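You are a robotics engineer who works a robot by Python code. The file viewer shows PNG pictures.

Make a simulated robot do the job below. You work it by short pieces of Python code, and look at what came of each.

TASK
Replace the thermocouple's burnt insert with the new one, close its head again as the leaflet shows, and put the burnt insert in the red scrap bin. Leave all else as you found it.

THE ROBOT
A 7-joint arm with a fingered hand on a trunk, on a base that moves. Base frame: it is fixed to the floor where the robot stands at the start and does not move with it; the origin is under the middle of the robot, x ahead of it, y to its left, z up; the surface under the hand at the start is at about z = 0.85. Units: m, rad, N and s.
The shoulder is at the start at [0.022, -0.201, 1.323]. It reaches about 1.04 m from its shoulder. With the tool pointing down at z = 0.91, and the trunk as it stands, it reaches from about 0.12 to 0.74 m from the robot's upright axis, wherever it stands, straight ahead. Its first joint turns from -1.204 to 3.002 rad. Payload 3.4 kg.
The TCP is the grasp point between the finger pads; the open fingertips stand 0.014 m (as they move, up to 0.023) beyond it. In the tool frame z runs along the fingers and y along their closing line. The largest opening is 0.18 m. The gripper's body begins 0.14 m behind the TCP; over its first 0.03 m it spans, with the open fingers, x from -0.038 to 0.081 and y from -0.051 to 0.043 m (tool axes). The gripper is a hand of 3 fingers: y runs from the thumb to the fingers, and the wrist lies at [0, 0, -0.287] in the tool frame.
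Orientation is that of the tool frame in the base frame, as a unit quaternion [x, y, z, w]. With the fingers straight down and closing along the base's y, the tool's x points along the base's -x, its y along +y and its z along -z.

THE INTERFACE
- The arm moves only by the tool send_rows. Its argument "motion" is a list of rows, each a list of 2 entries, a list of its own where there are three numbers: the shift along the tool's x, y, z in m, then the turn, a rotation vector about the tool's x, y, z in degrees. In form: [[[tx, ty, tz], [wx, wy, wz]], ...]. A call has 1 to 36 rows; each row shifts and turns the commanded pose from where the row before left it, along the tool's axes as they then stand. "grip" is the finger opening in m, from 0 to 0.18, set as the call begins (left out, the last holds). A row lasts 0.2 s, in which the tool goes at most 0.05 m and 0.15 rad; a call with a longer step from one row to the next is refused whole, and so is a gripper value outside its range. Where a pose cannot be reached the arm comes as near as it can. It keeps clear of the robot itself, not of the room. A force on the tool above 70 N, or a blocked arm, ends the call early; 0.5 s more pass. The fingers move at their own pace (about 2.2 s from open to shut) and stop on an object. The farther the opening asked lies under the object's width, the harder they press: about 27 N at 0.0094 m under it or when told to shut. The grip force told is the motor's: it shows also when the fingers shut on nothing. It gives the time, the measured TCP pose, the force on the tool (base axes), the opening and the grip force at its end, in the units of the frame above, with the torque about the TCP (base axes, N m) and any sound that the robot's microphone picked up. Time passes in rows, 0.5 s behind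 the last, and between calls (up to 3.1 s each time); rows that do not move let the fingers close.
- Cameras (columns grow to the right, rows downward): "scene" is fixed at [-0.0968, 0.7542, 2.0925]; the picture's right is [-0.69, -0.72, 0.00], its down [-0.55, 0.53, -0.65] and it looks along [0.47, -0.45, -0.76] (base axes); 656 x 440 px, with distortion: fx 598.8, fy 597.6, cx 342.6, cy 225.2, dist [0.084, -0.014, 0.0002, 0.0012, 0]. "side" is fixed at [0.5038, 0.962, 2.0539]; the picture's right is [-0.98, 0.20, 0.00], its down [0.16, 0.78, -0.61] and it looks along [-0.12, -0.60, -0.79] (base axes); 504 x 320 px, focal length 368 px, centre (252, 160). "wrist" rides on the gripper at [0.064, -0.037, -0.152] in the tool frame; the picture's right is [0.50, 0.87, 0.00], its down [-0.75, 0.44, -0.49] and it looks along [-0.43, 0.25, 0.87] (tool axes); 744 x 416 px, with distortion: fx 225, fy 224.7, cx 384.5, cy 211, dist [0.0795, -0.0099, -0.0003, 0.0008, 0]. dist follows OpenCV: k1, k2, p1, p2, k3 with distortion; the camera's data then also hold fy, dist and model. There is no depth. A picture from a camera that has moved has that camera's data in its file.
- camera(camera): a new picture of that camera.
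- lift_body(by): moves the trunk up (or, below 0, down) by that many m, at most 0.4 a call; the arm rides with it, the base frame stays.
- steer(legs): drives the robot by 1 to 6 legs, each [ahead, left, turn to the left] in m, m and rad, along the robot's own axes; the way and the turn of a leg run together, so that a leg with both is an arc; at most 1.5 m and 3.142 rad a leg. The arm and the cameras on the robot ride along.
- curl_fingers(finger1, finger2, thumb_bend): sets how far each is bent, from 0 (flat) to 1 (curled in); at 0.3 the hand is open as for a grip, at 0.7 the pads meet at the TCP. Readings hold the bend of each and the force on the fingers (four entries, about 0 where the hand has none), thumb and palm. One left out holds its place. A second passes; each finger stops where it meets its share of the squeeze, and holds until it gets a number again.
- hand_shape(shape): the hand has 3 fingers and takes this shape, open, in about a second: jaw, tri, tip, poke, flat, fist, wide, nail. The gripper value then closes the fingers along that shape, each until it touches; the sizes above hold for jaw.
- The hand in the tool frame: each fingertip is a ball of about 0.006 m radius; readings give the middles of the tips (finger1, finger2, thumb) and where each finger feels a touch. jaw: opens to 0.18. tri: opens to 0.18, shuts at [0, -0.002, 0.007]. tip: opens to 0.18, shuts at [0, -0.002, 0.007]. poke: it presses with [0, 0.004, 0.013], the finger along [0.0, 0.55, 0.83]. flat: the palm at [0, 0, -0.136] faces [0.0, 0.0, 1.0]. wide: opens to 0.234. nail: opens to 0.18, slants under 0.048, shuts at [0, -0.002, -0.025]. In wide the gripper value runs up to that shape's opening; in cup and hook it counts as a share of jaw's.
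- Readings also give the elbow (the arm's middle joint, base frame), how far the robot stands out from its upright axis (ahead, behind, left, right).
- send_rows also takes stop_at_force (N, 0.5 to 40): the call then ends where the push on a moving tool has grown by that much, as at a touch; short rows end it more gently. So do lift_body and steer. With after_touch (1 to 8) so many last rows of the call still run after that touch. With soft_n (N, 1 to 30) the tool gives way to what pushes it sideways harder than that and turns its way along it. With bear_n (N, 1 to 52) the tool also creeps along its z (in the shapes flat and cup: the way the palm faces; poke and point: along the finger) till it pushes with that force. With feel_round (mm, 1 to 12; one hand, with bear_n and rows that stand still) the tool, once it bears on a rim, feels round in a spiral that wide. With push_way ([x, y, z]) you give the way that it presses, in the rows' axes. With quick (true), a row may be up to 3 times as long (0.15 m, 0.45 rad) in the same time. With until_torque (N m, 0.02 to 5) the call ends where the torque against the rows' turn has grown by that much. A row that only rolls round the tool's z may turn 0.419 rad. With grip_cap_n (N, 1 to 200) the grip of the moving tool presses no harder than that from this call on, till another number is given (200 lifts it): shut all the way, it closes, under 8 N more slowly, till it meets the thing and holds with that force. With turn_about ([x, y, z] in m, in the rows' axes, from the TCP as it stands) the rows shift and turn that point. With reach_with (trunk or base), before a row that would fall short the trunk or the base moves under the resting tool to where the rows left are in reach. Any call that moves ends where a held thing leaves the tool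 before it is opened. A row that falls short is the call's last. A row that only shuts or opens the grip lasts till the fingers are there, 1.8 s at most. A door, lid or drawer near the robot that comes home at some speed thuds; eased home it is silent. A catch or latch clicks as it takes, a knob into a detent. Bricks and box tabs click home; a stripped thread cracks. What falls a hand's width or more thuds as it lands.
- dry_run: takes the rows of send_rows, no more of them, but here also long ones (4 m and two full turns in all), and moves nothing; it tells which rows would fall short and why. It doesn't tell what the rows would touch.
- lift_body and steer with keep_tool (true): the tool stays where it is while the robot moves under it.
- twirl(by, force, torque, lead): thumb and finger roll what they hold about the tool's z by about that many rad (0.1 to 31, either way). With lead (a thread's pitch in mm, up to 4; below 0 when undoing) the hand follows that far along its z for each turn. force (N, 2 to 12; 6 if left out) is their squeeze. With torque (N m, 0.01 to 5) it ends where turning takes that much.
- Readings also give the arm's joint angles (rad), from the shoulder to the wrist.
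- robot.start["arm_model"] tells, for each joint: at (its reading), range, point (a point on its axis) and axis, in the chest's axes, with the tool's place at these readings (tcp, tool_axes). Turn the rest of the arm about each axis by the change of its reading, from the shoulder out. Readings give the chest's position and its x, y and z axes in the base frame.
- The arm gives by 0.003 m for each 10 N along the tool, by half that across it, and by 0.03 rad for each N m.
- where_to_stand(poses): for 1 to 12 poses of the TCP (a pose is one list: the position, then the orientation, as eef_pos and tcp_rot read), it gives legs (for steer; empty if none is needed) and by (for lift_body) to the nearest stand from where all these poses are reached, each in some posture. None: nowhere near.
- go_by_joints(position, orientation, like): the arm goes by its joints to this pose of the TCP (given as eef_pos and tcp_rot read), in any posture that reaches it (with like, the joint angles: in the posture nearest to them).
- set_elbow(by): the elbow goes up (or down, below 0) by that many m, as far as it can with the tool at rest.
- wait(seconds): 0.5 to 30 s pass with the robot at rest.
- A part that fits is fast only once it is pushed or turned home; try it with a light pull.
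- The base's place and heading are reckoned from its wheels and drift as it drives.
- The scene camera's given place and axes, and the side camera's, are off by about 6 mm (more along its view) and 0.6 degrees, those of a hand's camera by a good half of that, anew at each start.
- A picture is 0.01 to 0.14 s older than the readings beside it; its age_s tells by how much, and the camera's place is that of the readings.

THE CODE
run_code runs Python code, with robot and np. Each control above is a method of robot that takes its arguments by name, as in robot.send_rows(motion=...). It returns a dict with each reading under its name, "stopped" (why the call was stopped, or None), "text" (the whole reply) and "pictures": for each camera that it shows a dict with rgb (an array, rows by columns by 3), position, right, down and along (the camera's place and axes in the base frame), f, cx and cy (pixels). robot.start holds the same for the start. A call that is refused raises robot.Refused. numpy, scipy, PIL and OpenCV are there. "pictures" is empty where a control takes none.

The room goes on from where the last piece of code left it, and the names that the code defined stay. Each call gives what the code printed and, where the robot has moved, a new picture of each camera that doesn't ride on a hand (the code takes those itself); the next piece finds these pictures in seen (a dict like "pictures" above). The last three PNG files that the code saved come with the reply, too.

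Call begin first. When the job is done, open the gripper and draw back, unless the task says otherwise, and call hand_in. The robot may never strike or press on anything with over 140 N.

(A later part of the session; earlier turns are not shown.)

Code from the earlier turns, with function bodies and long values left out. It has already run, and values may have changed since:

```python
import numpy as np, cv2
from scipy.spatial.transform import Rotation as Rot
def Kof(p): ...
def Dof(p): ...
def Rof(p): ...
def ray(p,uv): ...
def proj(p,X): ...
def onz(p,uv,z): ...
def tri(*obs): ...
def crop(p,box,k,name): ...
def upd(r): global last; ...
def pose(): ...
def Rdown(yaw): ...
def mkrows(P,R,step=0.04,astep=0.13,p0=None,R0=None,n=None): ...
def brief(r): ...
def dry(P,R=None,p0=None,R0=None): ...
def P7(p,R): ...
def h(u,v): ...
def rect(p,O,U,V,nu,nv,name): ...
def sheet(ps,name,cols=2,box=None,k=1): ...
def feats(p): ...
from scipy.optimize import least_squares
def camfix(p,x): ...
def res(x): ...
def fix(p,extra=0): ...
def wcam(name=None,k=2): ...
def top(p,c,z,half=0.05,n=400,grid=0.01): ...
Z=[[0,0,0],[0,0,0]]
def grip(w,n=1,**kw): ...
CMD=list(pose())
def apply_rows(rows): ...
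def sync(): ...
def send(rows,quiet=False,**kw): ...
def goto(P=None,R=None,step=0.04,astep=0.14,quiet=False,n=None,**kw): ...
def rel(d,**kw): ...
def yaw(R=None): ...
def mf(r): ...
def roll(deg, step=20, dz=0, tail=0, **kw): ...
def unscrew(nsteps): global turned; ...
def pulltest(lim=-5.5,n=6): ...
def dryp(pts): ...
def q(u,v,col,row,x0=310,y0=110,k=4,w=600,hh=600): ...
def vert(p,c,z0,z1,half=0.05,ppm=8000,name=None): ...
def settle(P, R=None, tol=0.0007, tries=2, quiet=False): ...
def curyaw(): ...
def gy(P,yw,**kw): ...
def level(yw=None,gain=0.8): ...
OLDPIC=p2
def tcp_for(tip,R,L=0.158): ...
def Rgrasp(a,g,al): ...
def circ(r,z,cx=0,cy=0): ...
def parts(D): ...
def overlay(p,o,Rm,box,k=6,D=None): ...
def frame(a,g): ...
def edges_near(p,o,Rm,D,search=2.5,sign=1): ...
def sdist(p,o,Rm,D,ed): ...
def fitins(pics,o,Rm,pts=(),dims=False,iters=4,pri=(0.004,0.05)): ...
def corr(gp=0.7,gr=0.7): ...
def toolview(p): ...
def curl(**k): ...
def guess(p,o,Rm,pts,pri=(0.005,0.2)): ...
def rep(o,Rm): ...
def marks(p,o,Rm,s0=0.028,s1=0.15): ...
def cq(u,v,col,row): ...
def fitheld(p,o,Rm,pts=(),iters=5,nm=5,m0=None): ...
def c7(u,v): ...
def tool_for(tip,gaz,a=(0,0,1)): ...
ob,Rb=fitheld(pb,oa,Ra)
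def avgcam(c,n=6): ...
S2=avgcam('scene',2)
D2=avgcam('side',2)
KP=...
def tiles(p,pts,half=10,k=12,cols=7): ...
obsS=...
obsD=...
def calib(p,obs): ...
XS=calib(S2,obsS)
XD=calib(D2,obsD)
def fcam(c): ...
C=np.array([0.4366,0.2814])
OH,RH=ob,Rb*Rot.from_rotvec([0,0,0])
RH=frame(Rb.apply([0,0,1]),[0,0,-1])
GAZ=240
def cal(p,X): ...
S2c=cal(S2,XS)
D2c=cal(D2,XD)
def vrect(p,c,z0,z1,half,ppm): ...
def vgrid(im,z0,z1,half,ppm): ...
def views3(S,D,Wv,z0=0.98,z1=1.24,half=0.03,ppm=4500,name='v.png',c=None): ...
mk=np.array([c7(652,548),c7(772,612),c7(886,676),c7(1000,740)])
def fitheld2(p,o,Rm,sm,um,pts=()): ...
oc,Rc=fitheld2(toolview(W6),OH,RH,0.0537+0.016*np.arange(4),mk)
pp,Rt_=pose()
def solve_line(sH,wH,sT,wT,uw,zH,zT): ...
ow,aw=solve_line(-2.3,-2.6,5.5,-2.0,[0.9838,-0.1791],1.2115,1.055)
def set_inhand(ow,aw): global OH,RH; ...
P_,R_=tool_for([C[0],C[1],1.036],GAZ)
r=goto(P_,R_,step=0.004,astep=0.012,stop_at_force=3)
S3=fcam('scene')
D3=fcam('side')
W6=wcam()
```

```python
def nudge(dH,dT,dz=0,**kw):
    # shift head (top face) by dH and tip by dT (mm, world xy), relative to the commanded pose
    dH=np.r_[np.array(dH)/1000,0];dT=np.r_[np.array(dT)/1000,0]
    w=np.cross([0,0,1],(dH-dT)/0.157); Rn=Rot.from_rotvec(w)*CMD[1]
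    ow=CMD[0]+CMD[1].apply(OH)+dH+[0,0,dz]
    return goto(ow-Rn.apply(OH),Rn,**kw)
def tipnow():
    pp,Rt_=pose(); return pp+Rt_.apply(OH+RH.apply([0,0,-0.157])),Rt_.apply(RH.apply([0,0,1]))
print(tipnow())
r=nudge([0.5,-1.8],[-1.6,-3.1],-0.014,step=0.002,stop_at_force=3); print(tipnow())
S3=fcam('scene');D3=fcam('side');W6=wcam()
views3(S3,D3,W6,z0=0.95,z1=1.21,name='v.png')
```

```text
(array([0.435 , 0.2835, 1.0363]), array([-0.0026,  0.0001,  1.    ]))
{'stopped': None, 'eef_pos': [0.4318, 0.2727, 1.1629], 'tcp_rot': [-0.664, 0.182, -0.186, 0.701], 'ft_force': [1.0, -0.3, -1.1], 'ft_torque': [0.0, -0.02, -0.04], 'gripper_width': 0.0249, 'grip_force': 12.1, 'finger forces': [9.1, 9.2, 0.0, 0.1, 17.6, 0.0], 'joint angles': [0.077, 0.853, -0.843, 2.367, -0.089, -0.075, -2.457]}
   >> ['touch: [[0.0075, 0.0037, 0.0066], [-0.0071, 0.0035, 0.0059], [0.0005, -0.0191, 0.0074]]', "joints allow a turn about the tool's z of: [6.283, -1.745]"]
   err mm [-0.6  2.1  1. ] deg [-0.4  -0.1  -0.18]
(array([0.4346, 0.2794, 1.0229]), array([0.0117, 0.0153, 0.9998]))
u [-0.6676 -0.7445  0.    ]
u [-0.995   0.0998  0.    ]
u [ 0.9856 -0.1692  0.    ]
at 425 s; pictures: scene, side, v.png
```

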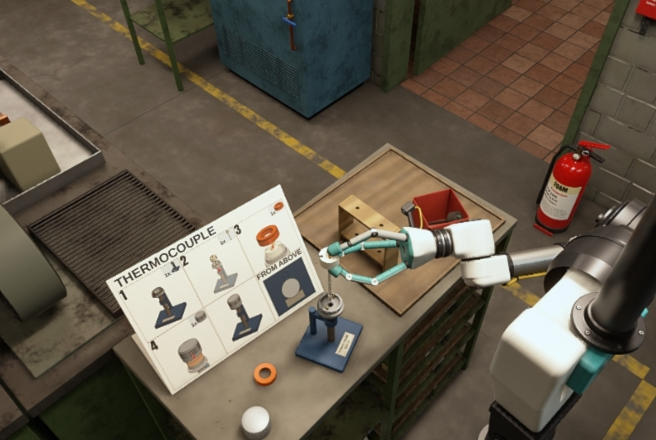

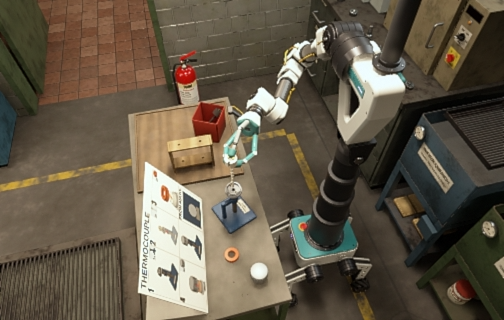

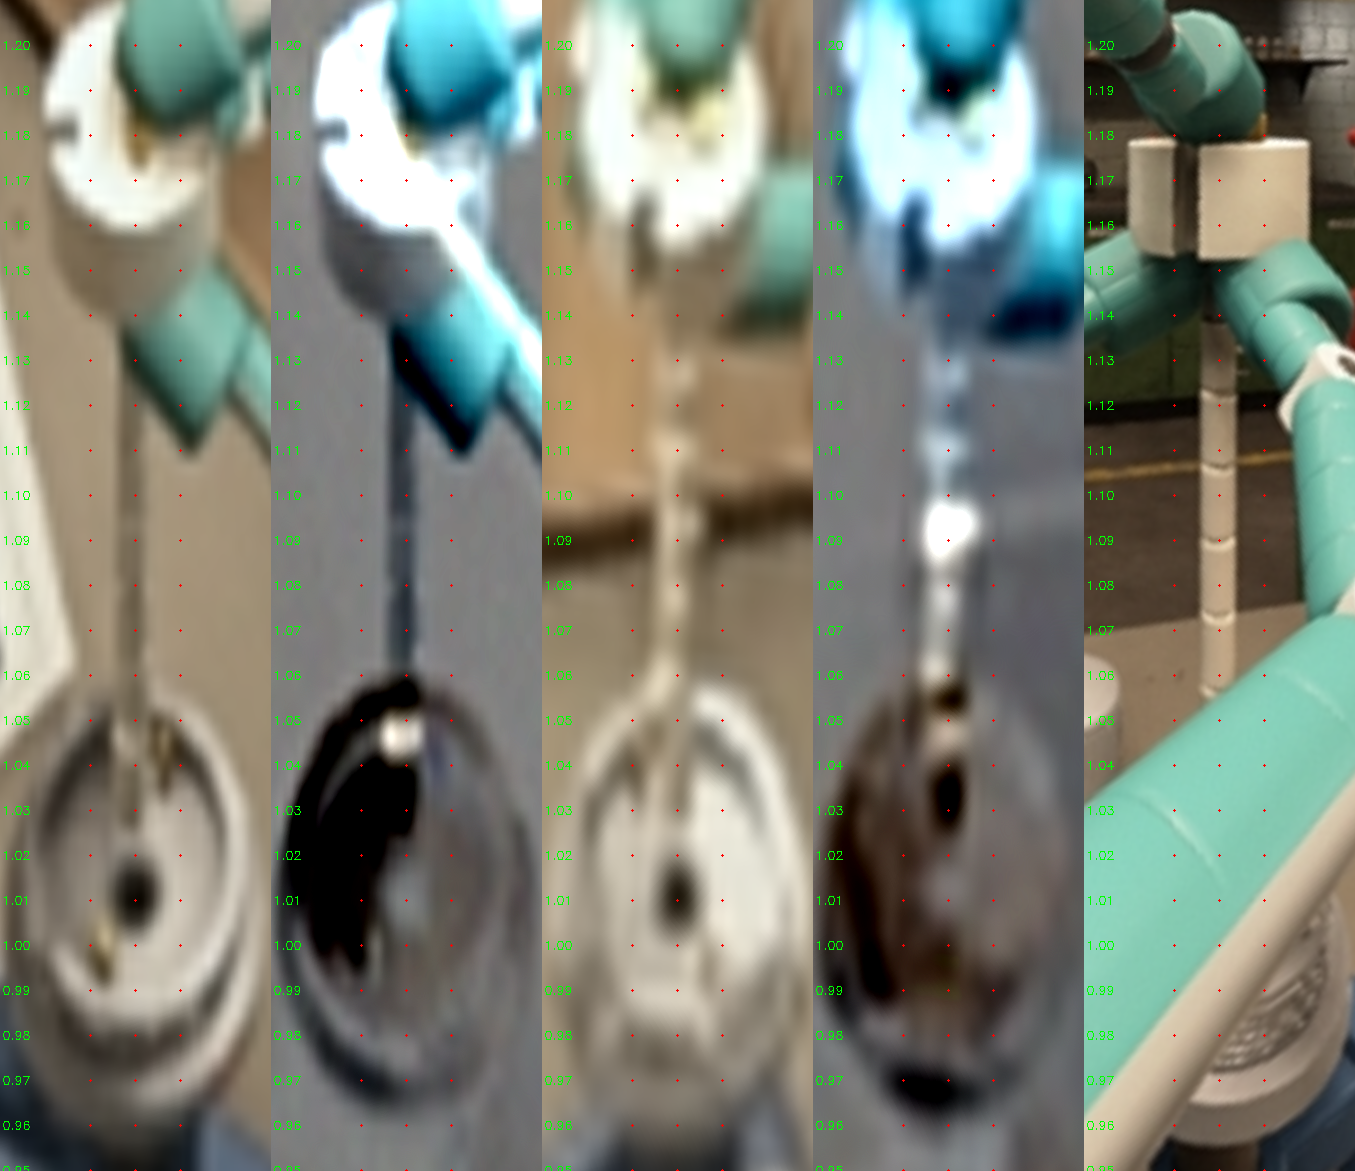

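```python
r=nudge([-0.1,-0.4],[-0.2,-0.9],-0.005,step=0.002,stop_at_force=2.5); print(tipnow())
if not r['stopped']:
    r=rel([0,0,-0.02],step=0.0015,stop_at_force=2.5); print(tipnow())
r=send([Z]*4,quiet=True); print(mf(r),r['ft_torque'])
S3=fcam('scene');D3=fcam('side');W6=wcam()
views3(S3,D3,W6,z0=0.93,z1=1.19,name='v.png')
```

```text
{'stopped': None, 'eef_pos': [0.4311, 0.2711, 1.1588], 'tcp_rot': [-0.664, 0.182, -0.186, 0.701], 'ft_force': [0.1, -0.1, -0.3], 'ft_torque': [0.0, 0.0, -0.01], 'gripper_width': 0.0249, 'grip_force': 11.8, 'finger forces': [9.2, 9.3, 0.1, 0.1, 17.6, 0.1], 'joint angles': [0.068, 0.85, -0.843, 2.36, -0.094, -0.066, -2.461]}
   >> ['touch: [[0.0065, 0.0036, 0.007], [-0.0074, 0.0039, 0.006], [-0.0002, -0.0196, 0.0072]]', "joints allow a turn about the tool's z of: [6.283, -1.745]"]
   err mm [-1.2  0.9  1.8] deg [-0.22 -0.13 -0.18]
(array([0.4339, 0.2778, 1.0188]), array([0.0117, 0.0153, 0.9998]))
{'stopped': None, 'eef_pos': [0.4314, 0.271, 1.1382], 'tcp_rot': [-0.664, 0.182, -0.186, 0.701], 'ft_force': [-0.5, -0.2, -1.1], 'ft_torque': [0.04, 0.01, 0.03], 'gripper_width': 0.0249, 'grip_force': 12.2, 'finger forces': [9.2, 9.1, 0.1, 0.0, 17.8, 0.1], 'joint angles': [0.031, 0.834, -0.834, 2.314, -0.112, -0.017, -2.477]}
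   >> ['touch: [[0.0071, 0.0045, 0.0069], [-0.0074, 0.0042, 0.0063], [0.0003, -0.0193, 0.0066]]', "joints allow a turn about the tool's z of: [6.283, -1.745]"]
   err mm [-0.9  0.8  1.2] deg [-0.22 -0.13 -0.18]
(array([0.4342, 0.2777, 0.9982]), array([0.0117, 0.0153, 0.9998]))
[ 0.24  0.04 -0.75] [0.02, -0.01, -0.02]
u [-0.6676 -0.7445  0.    ]
u [-0.995   0.0998  0.    ]
u [ 0.9839 -0.1787  0.    ]
at 430 s; pictures: scene, side, v.png
```

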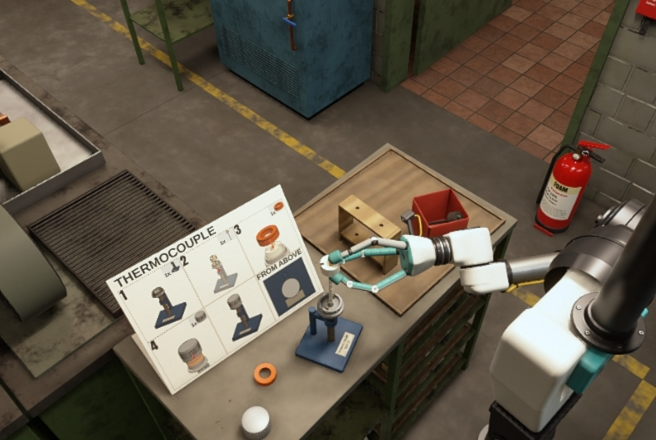

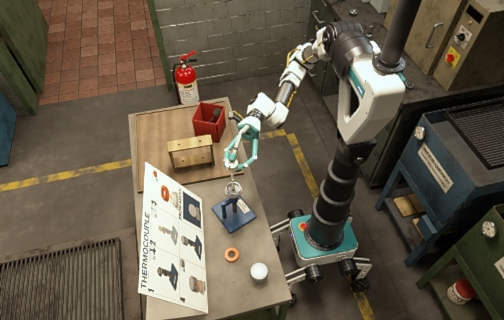

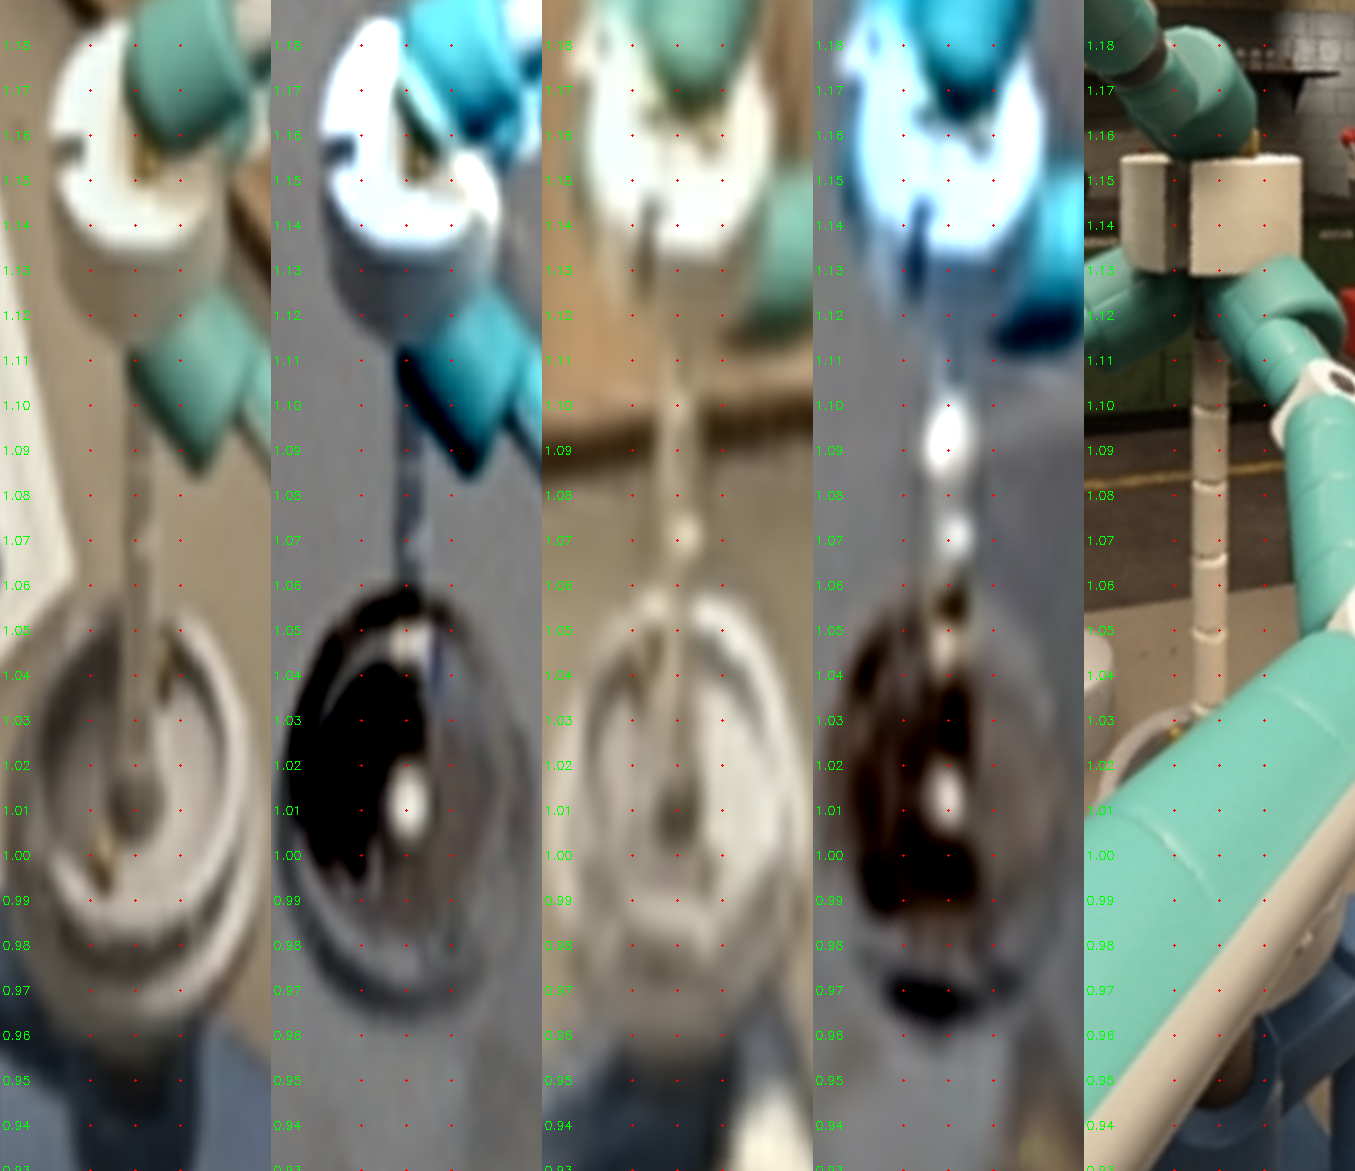

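```python
for dz in (-0.025,-0.025,-0.025):
    r=rel([0,0,dz],step=0.002,stop_at_force=3,quiet=True); st=r['stopped']
    r=send([Z]*4,quiet=True); print(st,tipnow(),mf(r),r['ft_torque'],r['finger forces'],r['joint angles'],r['elbow'])
    if st or np.linalg.norm(mf(r)[:2])>2.5: break
S3=fcam('scene');D3=fcam('side');W6=wcam('w1.png')
views3(S3,D3,W6,z0=0.93,z1=1.13,name='v.png',half=0.04)
```

```text
None (array([0.4331, 0.277 , 0.974 ]), array([0.0117, 0.0153, 0.9998])) [ 0.18 -0.25 -0.85] [-0.01, -0.01, 0.0] [9.4, 8.9, 0.0, 0.1, 18.3, 0.0] [-0.003, 0.808, -0.833, 2.258, -0.133, 0.037, -2.498] [0.0415, -0.2362, 1.0808]
None (array([0.4343, 0.2762, 0.9488]), array([0.0117, 0.0153, 0.9998])) [ 0.06 -0.17 -0.52] [0.0, 0.03, 0.01] [9.4, 8.9, 0.0, 0.1, 18.3, 0.0] [-0.031, 0.784, -0.827, 2.197, -0.147, 0.093, -2.517] [0.0332, -0.2329, 1.0714]
None (array([0.4337, 0.2787, 0.924 ]), array([0.0117, 0.0153, 0.9998])) [ 0.02  0.07 -0.97] [-0.01, 0.0, 0.0] [9.4, 9.1, 0.0, 0.1, 18.8, 0.1] [-0.052, 0.756, -0.826, 2.136, -0.161, 0.145, -2.536] [0.0251, -0.2271, 1.068]
u [-0.6676 -0.7445  0.    ]
u [-0.995   0.0998  0.    ]
u [ 0.9843 -0.1765  0.    ]
at 442 s; pictures: scene, side, w1.png, v.png
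```

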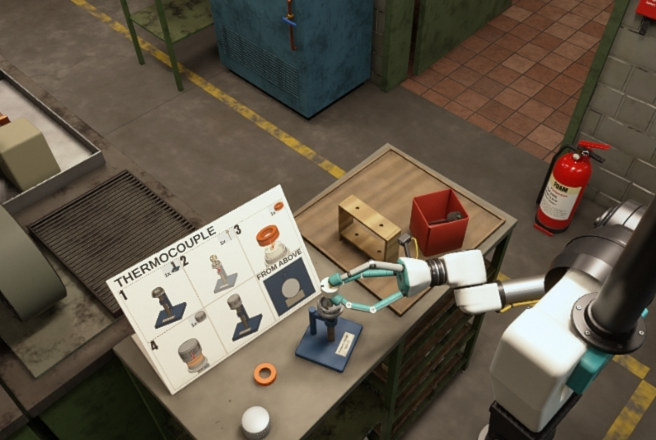

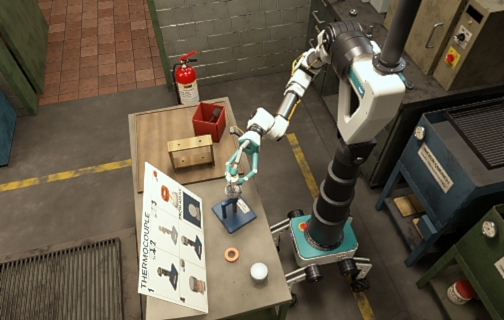

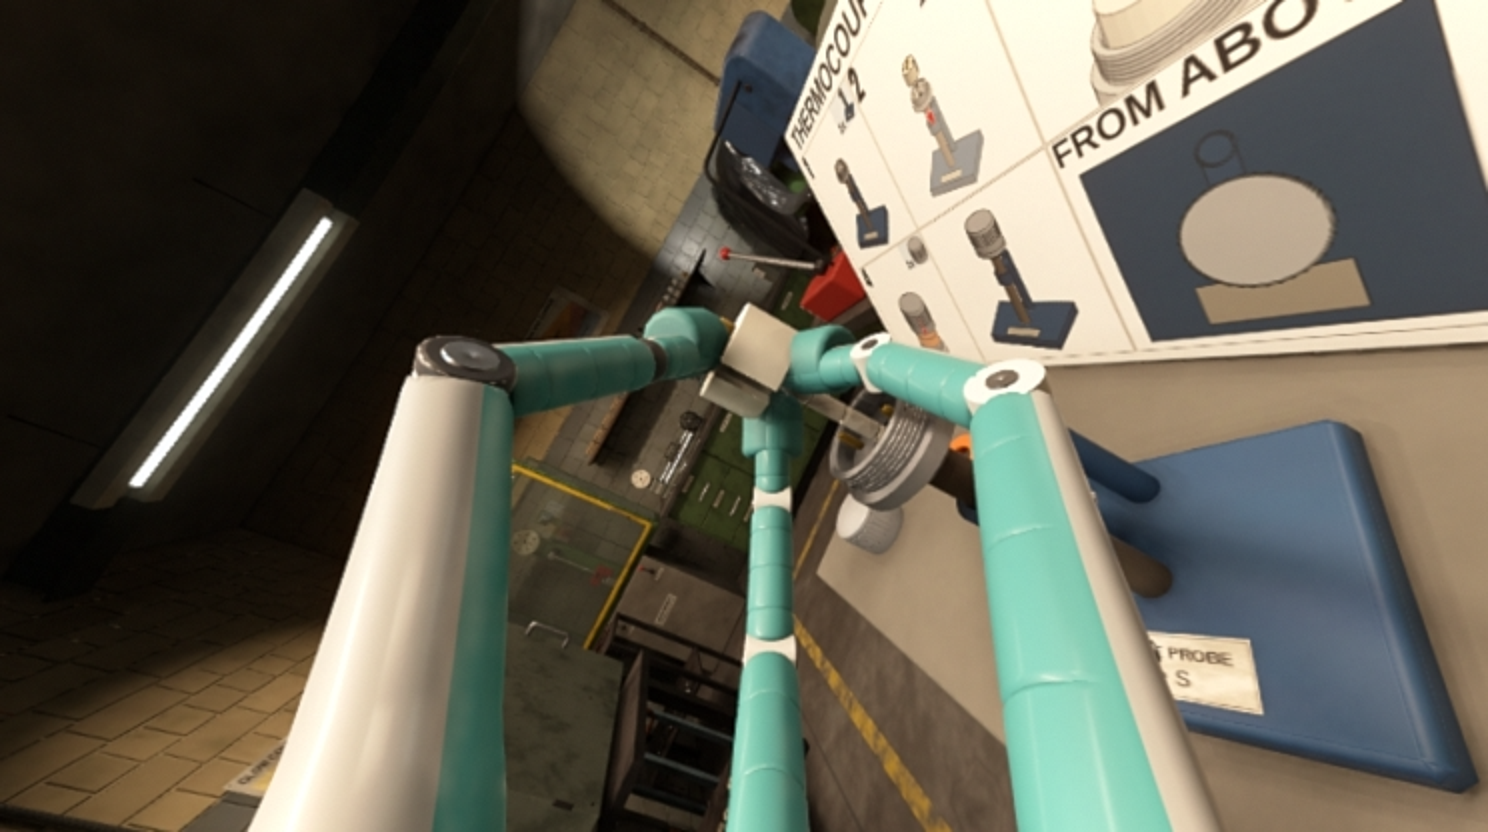

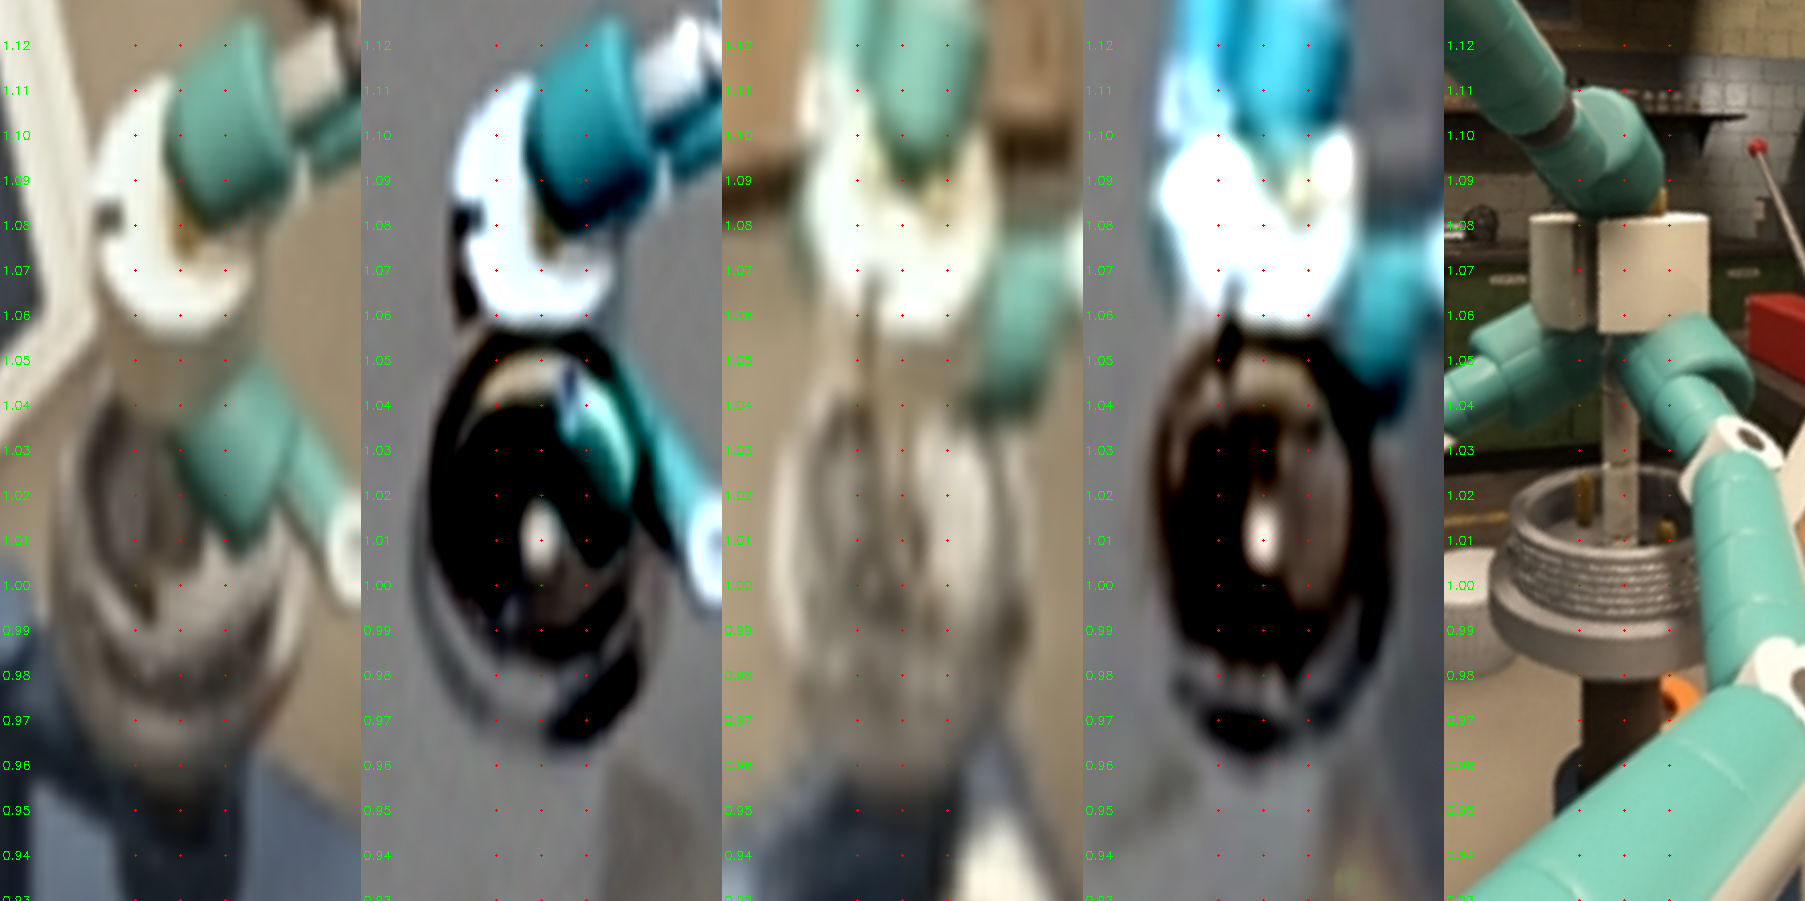

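```python
r=rel([0,0,-0.011],step=0.0015,stop_at_force=2.5)
ims=[wcam()]
for w in (0.032,0.04,0.046,0.058):
    r=send([Z]*3,grip=w); print(r['fingertips']); ims.append(wcam())
sheet([vgrid(vrect(p,C,0.97,1.11,0.04,4000)[0],0.97,1.11,0.04,4000) for p in ims],'v.png',cols=5)
```

```text
{'stopped': None, 'eef_pos': [0.4294, 0.2721, 1.0535], 'tcp_rot': [-0.664, 0.182, -0.186, 0.701], 'ft_force': [-0.3, 0.4, -1.0], 'ft_torque': [-0.01, 0.01, -0.02], 'gripper_width': 0.0248, 'grip_force': 11.9, 'finger forces': [9.3, 9.0, 0.0, 0.0, 19.1, 0.0], 'joint angles': [-0.066, 0.744, -0.822, 2.108, -0.168, 0.171, -2.546]}
   >> ['touch: [[0.0073, 0.0034, 0.0063], [-0.0069, 0.0039, 0.0059], [0.0003, -0.0191, 0.0064]]', "joints allow a turn about the tool's z of: [6.283, -1.396]"]
   err mm [-2.9  1.9  2.5] deg [-0.22 -0.13 -0.18]
{'stopped': None, 'eef_pos': [0.4297, 0.2717, 1.0535], 'tcp_rot': [-0.664, 0.182, -0.186, 0.701], 'ft_force': [0.5, 0.7, -0.7], 'ft_torque': [0.0, 0.01, 0.0], 'gripper_width': 0.029, 'grip_force': 0.0, 'finger forces': [1.0, 1.1, 0.1, 0.0, 1.2, 0.0], 'joint angles': [-0.066, 0.745, -0.822, 2.107, -0.166, 0.171, -2.546]}
   >> ['mean force: [0.06, 0.02, -0.9]', 'touch: [[0.0109, 0.0039, 0.0062], [-0.0105, 0.0051, 0.0063], [0.0004, -0.0185, 0.0072]]', "joints allow a turn about the tool's z of: [6.283, -1.396]"]
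   err mm [-2.6  1.5  2.5] deg [-0.22 -0.13 -0.18]
[[0.0115, 0.0102, 0.0048], [-0.0105, 0.0101, 0.005], [0.0005, -0.0235, 0.007]]
{'stopped': None, 'eef_pos': [0.431, 0.2709, 1.054], 'tcp_rot': [-0.664, 0.183, -0.186, 0.701], 'ft_force': [0.5, -1.2, 0.7], 'ft_torque': [-0.02, 0.01, 0.0], 'gripper_width': 0.0419, 'grip_force': 0.0, 'finger forces': [1.6, 1.0, 0.0, 0.1, 0.0, 0.0], 'joint angles': [-0.066, 0.745, -0.822, 2.108, -0.166, 0.171, -2.546]}
   >> ['mean force: [0.15, -0.1, -0.23]', 'touch: [[0.0187, 0.0131, 0.008], [-0.0181, 0.0127, 0.0081], -]', "joints allow a turn about the tool's z of: [6.283, -1.396]"]
   err mm [-1.3  0.7  3. ] deg [-0.2  -0.05 -0.25]
[[0.0236, 0.013, 0.0078], [-0.024, 0.013, 0.0069], [0.0001, -0.0255, 0.0065]]
{'stopped': None, 'eef_pos': [0.4308, 0.2711, 1.054], 'tcp_rot': [-0.664, 0.182, -0.186, 0.701], 'ft_force': [-0.1, -0.2, 0.2], 'ft_torque': [0.01, -0.02, 0.0], 'gripper_width': 0.0476, 'grip_force': 0.0, 'finger forces': [0.4, 0.1, 0.1, 0.0, 0.0, 0.0], 'joint angles': [-0.066, 0.744, -0.822, 2.107, -0.166, 0.171, -2.546]}
   >> ['mean force: [0.32, -0.46, 0.32]', 'touch: [[0.0186, 0.0148, 0.0084], -, -]', "joints allow a turn about the tool's z of: [6.283, -1.396]"]
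   err mm [-1.5  0.9  3. ] deg [-0.22 -0.13 -0.18]
[[0.0247, 0.0152, 0.0072], [-0.0251, 0.0152, 0.007], [0.0, -0.0292, 0.0065]]
{'stopped': None, 'eef_pos': [0.4308, 0.2712, 1.054], 'tcp_rot': [-0.664, 0.182, -0.186, 0.701], 'ft_force': [-0.2, -0.2, -0.1], 'ft_torque': [0.03, 0.0, 0.01], 'gripper_width': 0.0595, 'grip_force': 0.1, 'finger forces': [0.1, 0.0, 0.0, 0.1, 0.0, 0.0], 'joint angles': [-0.066, 0.745, -0.822, 2.107, -0.166, 0.171, -2.546]}
   >> ['mean force: [-0.18, -0.17, 0.35]', "joints allow a turn about the tool's z of: [6.283, -1.396]"]
   err mm [-1.5  1.   3. ] deg [-0.22 -0.13 -0.18]
[[0.0308, 0.018, 0.0076], [-0.0297, 0.0178, 0.0071], [0.0002, -0.0348, 0.0063]]
at 449 s; pictures: scene, side, v.png
```

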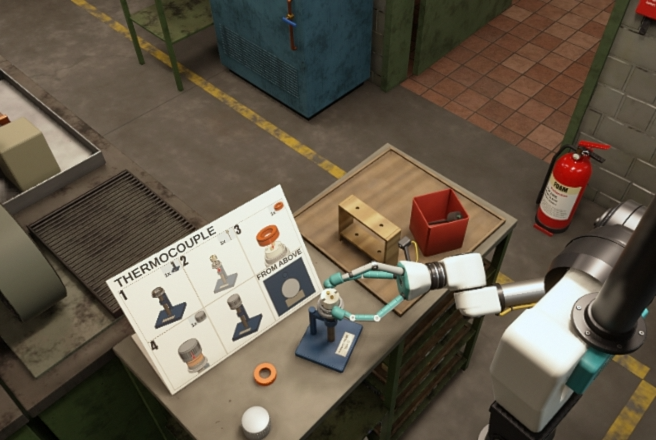

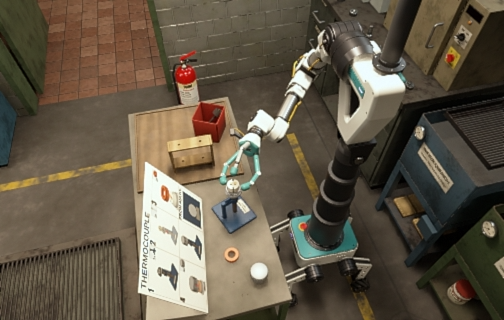

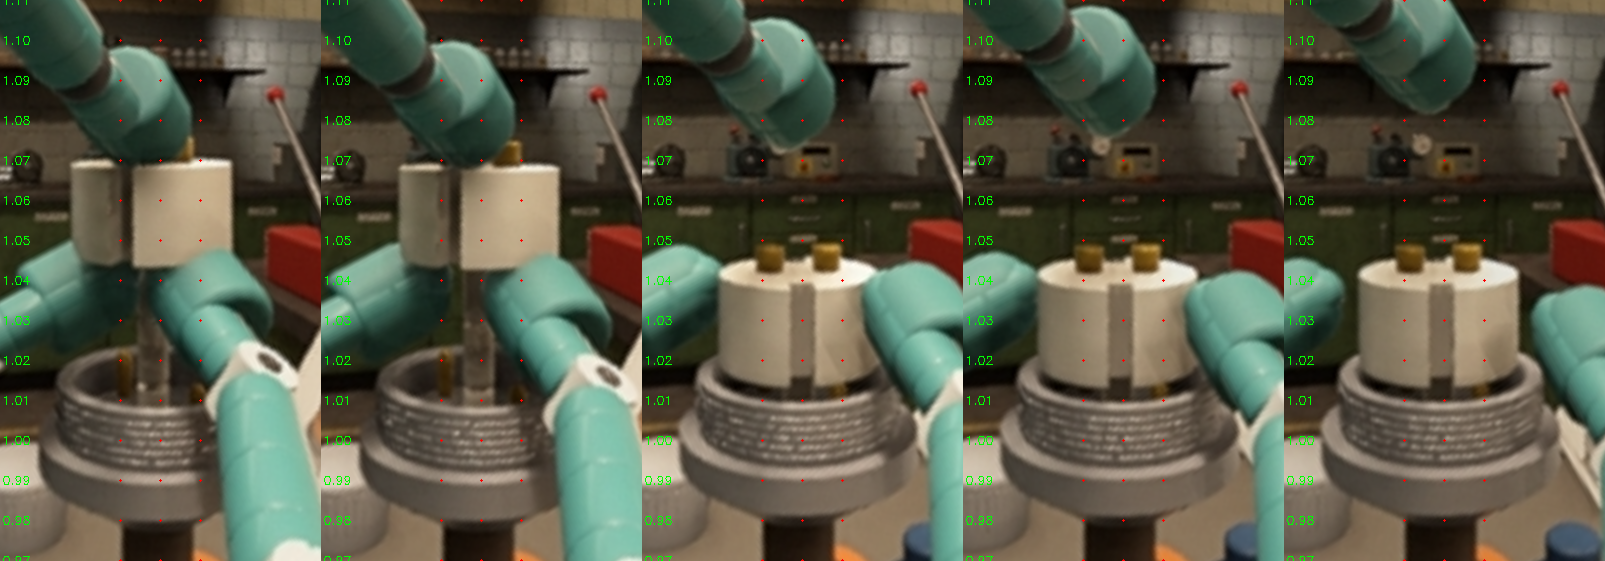

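```python
send([Z]*2,grip=0.07,quiet=True)
goto(CMD[0]+CMD[1].apply([0,0,-0.03])+[0,0,0.01],step=0.008,stop_at_force=3,quiet=True)
r=rel([0.02,0.0,0.13],step=0.02)
dryp([([0.45,0.24,1.17],Rdown(150))])
dryp([tool_for([0.6,-0.05,1.07],224.5),([0.6,-0.1,1.2],Rdown(134.5)),([C[0],C[1],1.15],Rdown(134.5))])
```

```text
{'stopped': None, 'eef_pos': [0.435, 0.2457, 1.1912], 'tcp_rot': [-0.664, 0.182, -0.186, 0.701], 'ft_force': [-0.6, 1.4, 0.6], 'ft_torque': [-0.01, 0.01, 0.03], 'gripper_width': 0.0707, 'grip_force': 0.2, 'finger forces': [0.0, 0.0, 0.0, 0.1, 0.0, 0.1], 'joint angles': [0.093, 0.948, -0.789, 2.398, -0.147, -0.045, -2.302]}
   >> ["joints allow a turn about the tool's z of: [5.934, -1.92]"]
   err mm [-2.3  1.5  1.9] deg [-0.22 -0.13 -0.18]
every row is in reach
fingertips at the last pose, as now bent (base frame): [[0.468, 0.204, 1.166], [0.406, 0.242, 1.165], [0.468, 0.276, 1.165]]
every row is in reach
fingertips at the last pose, as now bent (base frame): [[0.444, 0.242, 1.145], [0.395, 0.294, 1.145], [0.464, 0.311, 1.145]]
at 454 s; pictures: scene, side
```

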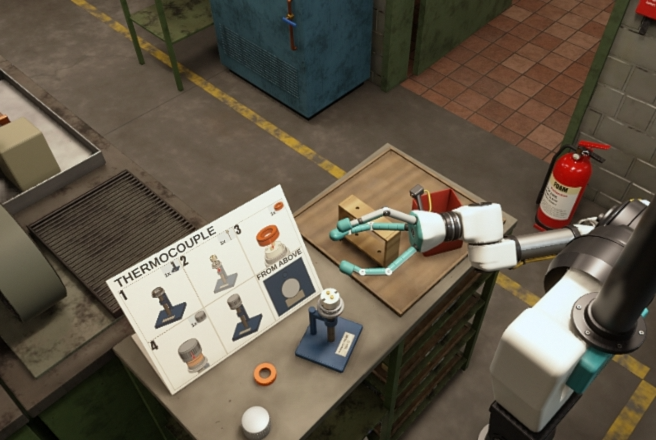

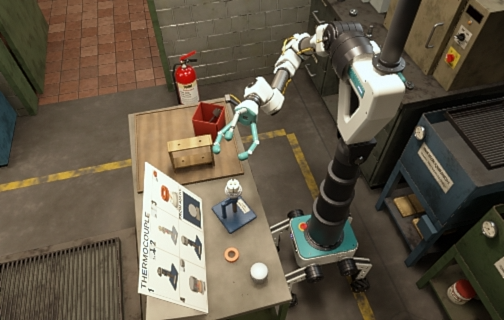

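```python
P_,R_=tool_for([0.58,-0.03,1.07],224.5)
goto(P_,R_,step=0.03,astep=0.08,quiet=True)
r=goto([0.58,-0.05,1.2],Rdown(134.5),astep=0.09); print(r['elbow'])
r=upd(robot.lift_body(by=-0.04,keep_tool=True)); sync()
r=goto([C[0],C[1],1.15],Rdown(134.5),step=0.03); print(r['elbow'],curyaw())
corr(0.7,0.7)
gy([C[0],C[1],1.075],90,step=0.02); N1=wcam()
sheet([top(N1,C,1.046,half=0.035,n=700)],'t.png',cols=1)
```

```text
{'stopped': None, 'eef_pos': [0.5766, -0.0498, 1.2027], 'tcp_rot': [0.922, -0.387, 0.0, 0.0], 'ft_force': [-0.1, 0.5, 0.5], 'ft_torque': [-0.02, -0.03, -0.02], 'gripper_width': 0.0707, 'grip_force': 0.0, 'finger forces': [0.0, 0.0, 0.0, 0.0, 0.0, 0.0], 'joint angles': [-0.778, 2.466, 0.588, 1.424, -0.909, 1.312, -0.419]}
   >> ["joints allow a turn about the tool's z of: [3.491, -2.618]"]
   err mm [-3.4  0.2  2.7] deg [ 0.    0.   -0.04]
[0.2597, -0.2046, 1.5637]
resync [ 0.0476 -0.1187  0.0173] [ 0.004  -0.006  -0.0088]
{'stopped': None, 'eef_pos': [0.4842, 0.1627, 1.1673], 'tcp_rot': [0.921, -0.391, 0.002, -0.003], 'ft_force': [0.9, -0.2, 0.7], 'ft_torque': [0.01, 0.01, 0.0], 'gripper_width': 0.0707, 'grip_force': 0.1, 'finger forces': [0.0, 0.1, 0.0, 0.0, 0.0, 0.0], 'joint angles': [-1.147, 2.566, 1.356, 1.676, -1.232, 1.552, 0.29]}
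   >> ['out of reach, approached as far as the arm can: row 9 (row 9: joint 1, 2 at its end (1 is at the shoulder); short by 0.016 m and 0.0 rad)', "joints allow a turn about the tool's z of: [2.618, -3.142]"]
   err mm [  47.6 -118.7   17.3] deg [ 0.23 -0.34 -0.51]
[0.3379, -0.16, 1.4497] 133.99354112236824
resync [ 0.0484 -0.1181  0.0916] [ 0.0043 -0.0072  0.7697]
{'stopped': None, 'eef_pos': [0.485, 0.1633, 1.1666], 'tcp_rot': [0.921, -0.39, 0.001, -0.004], 'ft_force': [-0.1, 1.1, 0.2], 'ft_torque': [0.0, 0.0, 0.0], 'gripper_width': 0.0707, 'grip_force': 0.1, 'finger forces': [0.1, 0.0, 0.0, 0.0, 0.0, 0.0], 'joint angles': [-1.147, 2.567, 1.354, 1.676, -1.23, 1.548, 0.29]}
   >> ['out of reach, approached as far as the arm can: row 1 (row 1: joint 1, 2 at its end (1 is at the shoulder); short by 0.019 m and 0.087 rad)', "joints allow a turn about the tool's z of: [2.618, -3.142]"]
   err mm [  48.4 -118.1   91.6] deg [ 0.25 -0.42 44.1 ]
at 465 s; pictures: scene, side, t.png
```

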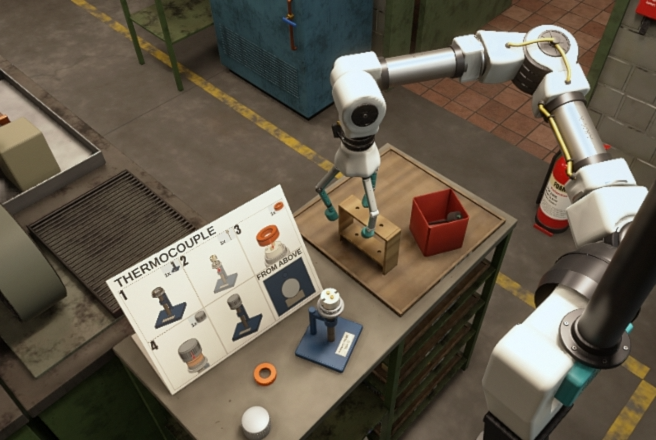

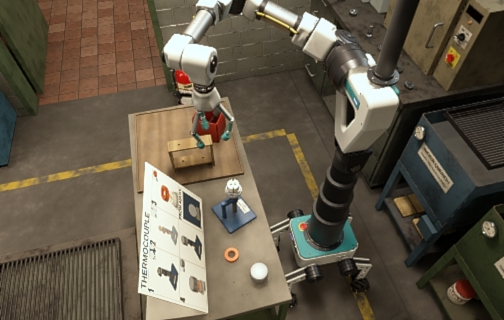

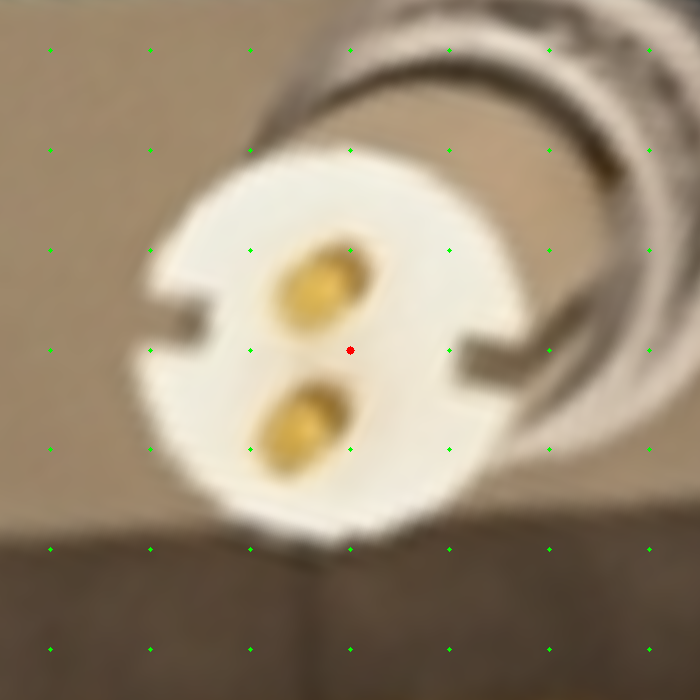

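```python
goto([0.5,-0.1,1.25],Rdown(134.5),step=0.03)
try:
    r=upd(robot.go_by_joints(position=[0.5,-0.1,1.25],orientation=Rdown(134.5).as_quat().tolist(),like=[1.9,1.05,-1.4,1.6,-1.4,1.9,-0.1])); brief(r); sync(); print(r['elbow'],r['chest position'])
except robot.Refused as e: print('refused',e)
```

```text
{'stopped': None, 'eef_pos': [0.4995, -0.0982, 1.2521], 'tcp_rot': [0.921, -0.389, -0.001, -0.002], 'ft_force': [0.5, 0.6, -0.5], 'ft_torque': [0.01, 0.0, 0.01], 'gripper_width': 0.0707, 'grip_force': 0.1, 'finger forces': [0.0, 0.0, 0.1, 0.0, 0.0, 0.0], 'joint angles': [-0.74, 2.169, 0.972, 1.543, -1.148, 1.698, -0.309]}
   >> ["joints allow a turn about the tool's z of: [3.665, -2.618]"]
   err mm [-0.5  1.8  2.1] deg [ 0.26  0.02 -0.3 ]
{'stopped': None, 'eef_pos': [0.4995, -0.1012, 1.2492], 'tcp_rot': [0.922, -0.388, -0.002, 0.0], 'ft_force': [-0.1, 0.4, 0.0], 'ft_torque': [0.03, 0.03, -0.02], 'gripper_width': 0.0707, 'grip_force': 0.1, 'finger forces': [0.0, 0.0, 0.0, 0.0, 0.0, 0.0], 'joint angles': [1.913, 1.038, -1.496, 1.541, -1.405, 1.939, -0.234]}
[0.232, -0.2925, 1.4087] [0.0053, 0.2166, 1.3322]
at 475 s; pictures: scene, side
```

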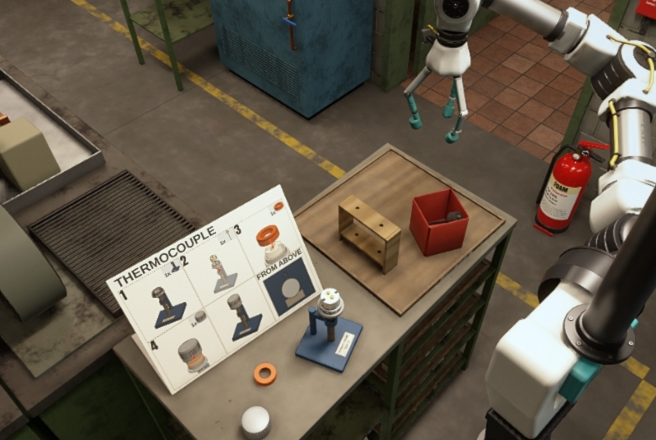

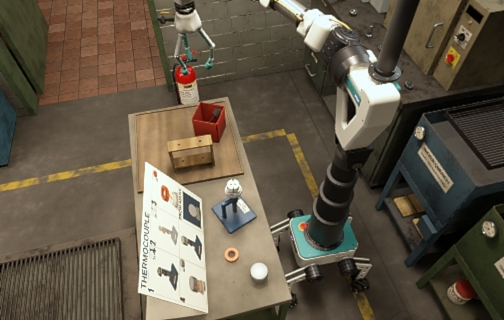

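```python
goto([C[0],C[1],1.15],Rdown(134.5),step=0.035,quiet=True)
corr(0.6,0.7)
gy([C[0],C[1],1.07],172,step=0.02,quiet=True); N2=wcam()
gy([C[0],C[1],1.07],82,step=0.02); N1=wcam()
oI,RI,_=fitins([N1,N2],np.array([C[0],C[1],1.046]),frame([0,0,1],[np.cos(np.radians(82)),np.sin(np.radians(82)),0]),pri=(0.002,0.01)) if False else (np.array([C[0],C[1],1.046]),None,None)
sheet([top(p,C,1.046,half=0.03,n=600) for p in (N1,N2)],'t.png',cols=2)
```

```text
{'stopped': None, 'eef_pos': [0.4371, 0.2829, 1.0696], 'tcp_rot': [-0.656, 0.755, 0.0, 0.0], 'ft_force': [0.7, -0.6, -0.3], 'ft_torque': [0.01, 0.01, -0.03], 'gripper_width': 0.0707, 'grip_force': 0.0, 'finger forces': [0.1, 0.0, 0.0, 0.0, 0.1, 0.0], 'joint angles': [1.761, 0.321, -1.703, 1.703, -1.414, 1.475, 1.501]}
   >> ["joints allow a turn about the tool's z of: [1.571, -4.363]"]
   err mm [ 0.5  1.5 -0.4] deg [-0.   -0.   -0.03]
at 482 s; pictures: scene, side, t.png
```

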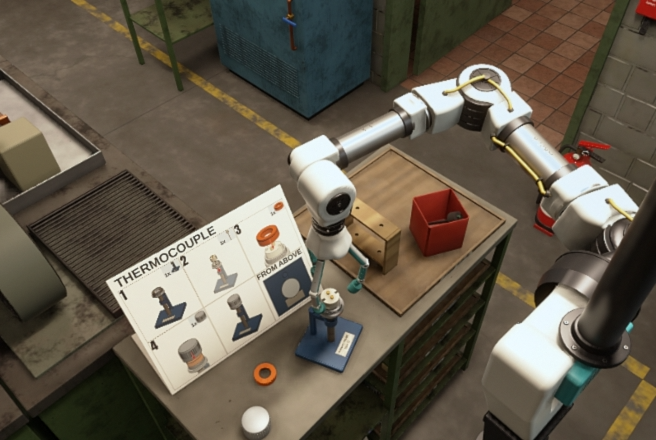

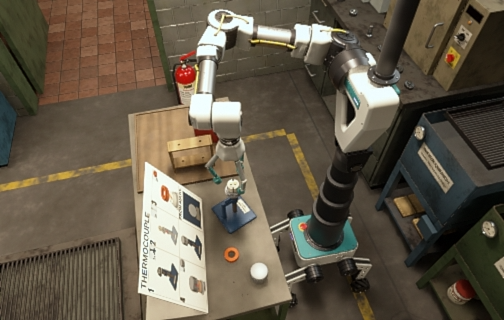

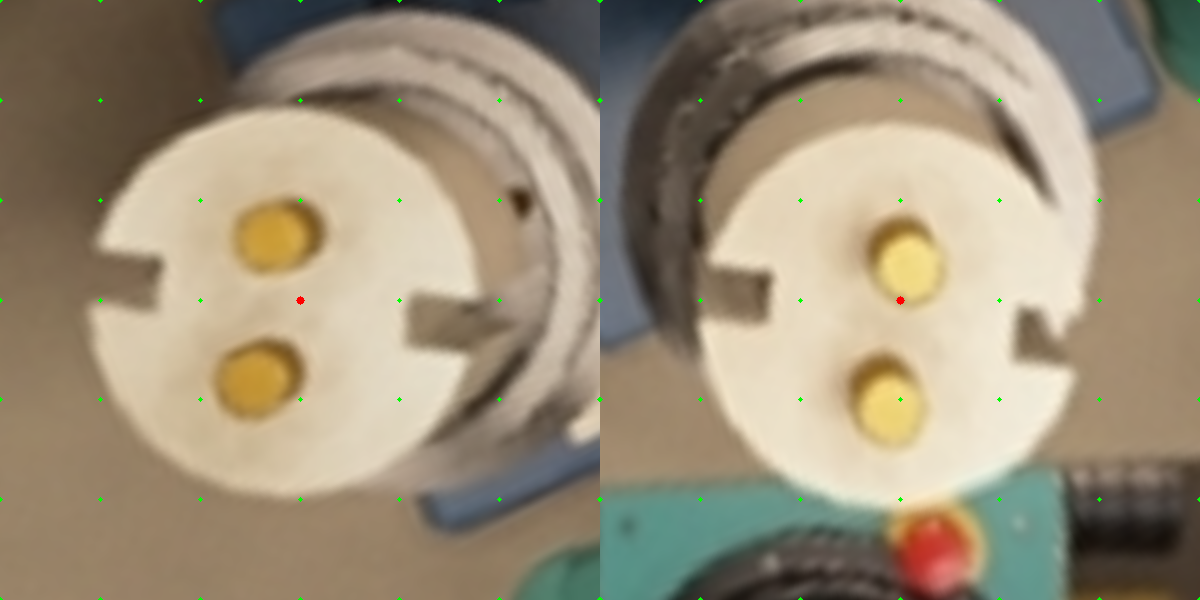

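```python
send([Z]*2,grip=0.052,quiet=True)
corr(0.5,0.5)
goto([C[0],C[1],1.0502],Rdown(81.5),step=0.004,stop_at_force=3)
send([Z]*2,grip=0.044,quiet=True)
r=send([Z]*5,grip=0.0,grip_cap_n=7)
p2=wcam()
sheet([OLDPIC,p2],'v.png',box=(330,135,440,235),k=7)
```

```text
{'stopped': None, 'eef_pos': [0.4361, 0.2801, 1.0506], 'tcp_rot': [-0.653, 0.757, 0.0, 0.0], 'ft_force': [-0.4, -0.3, -0.1], 'ft_torque': [0.0, 0.0, 0.01], 'gripper_width': 0.0501, 'grip_force': 0.0, 'finger forces': [0.1, 0.0, 0.1, 0.0, 0.0, 0.0], 'joint angles': [1.735, 0.323, -1.723, 1.709, -1.442, 1.452, 1.513]}
   >> ["joints allow a turn about the tool's z of: [1.92, -4.363]"]
   err mm [-0.5 -1.3  0.4] deg [-0.    0.    0.06]
{'stopped': None, 'eef_pos': [0.4361, 0.2801, 1.0504], 'tcp_rot': [-0.653, 0.757, 0.0, 0.0], 'ft_force': [0.0, -0.1, -0.7], 'ft_torque': [-0.03, -0.03, -0.02], 'gripper_width': 0.0352, 'grip_force': 7.0, 'finger forces': [6.1, 6.6, 0.0, 0.0, 6.5, 0.0], 'joint angles': [1.735, 0.323, -1.723, 1.709, -1.442, 1.452, 1.513]}
   >> ['mean force: [-0.01, -0.2, -0.05]', 'touch: [[0.0167, 0.0101, 0.007], [-0.016, 0.0102, 0.0072], [0.0002, -0.0193, 0.0072]]', "joints allow a turn about the tool's z of: [1.92, -4.363]"]
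   err mm [-0.5 -1.3  0.2] deg [-0.    0.    0.06]
at 488 s; pictures: scene, side, v.png
```

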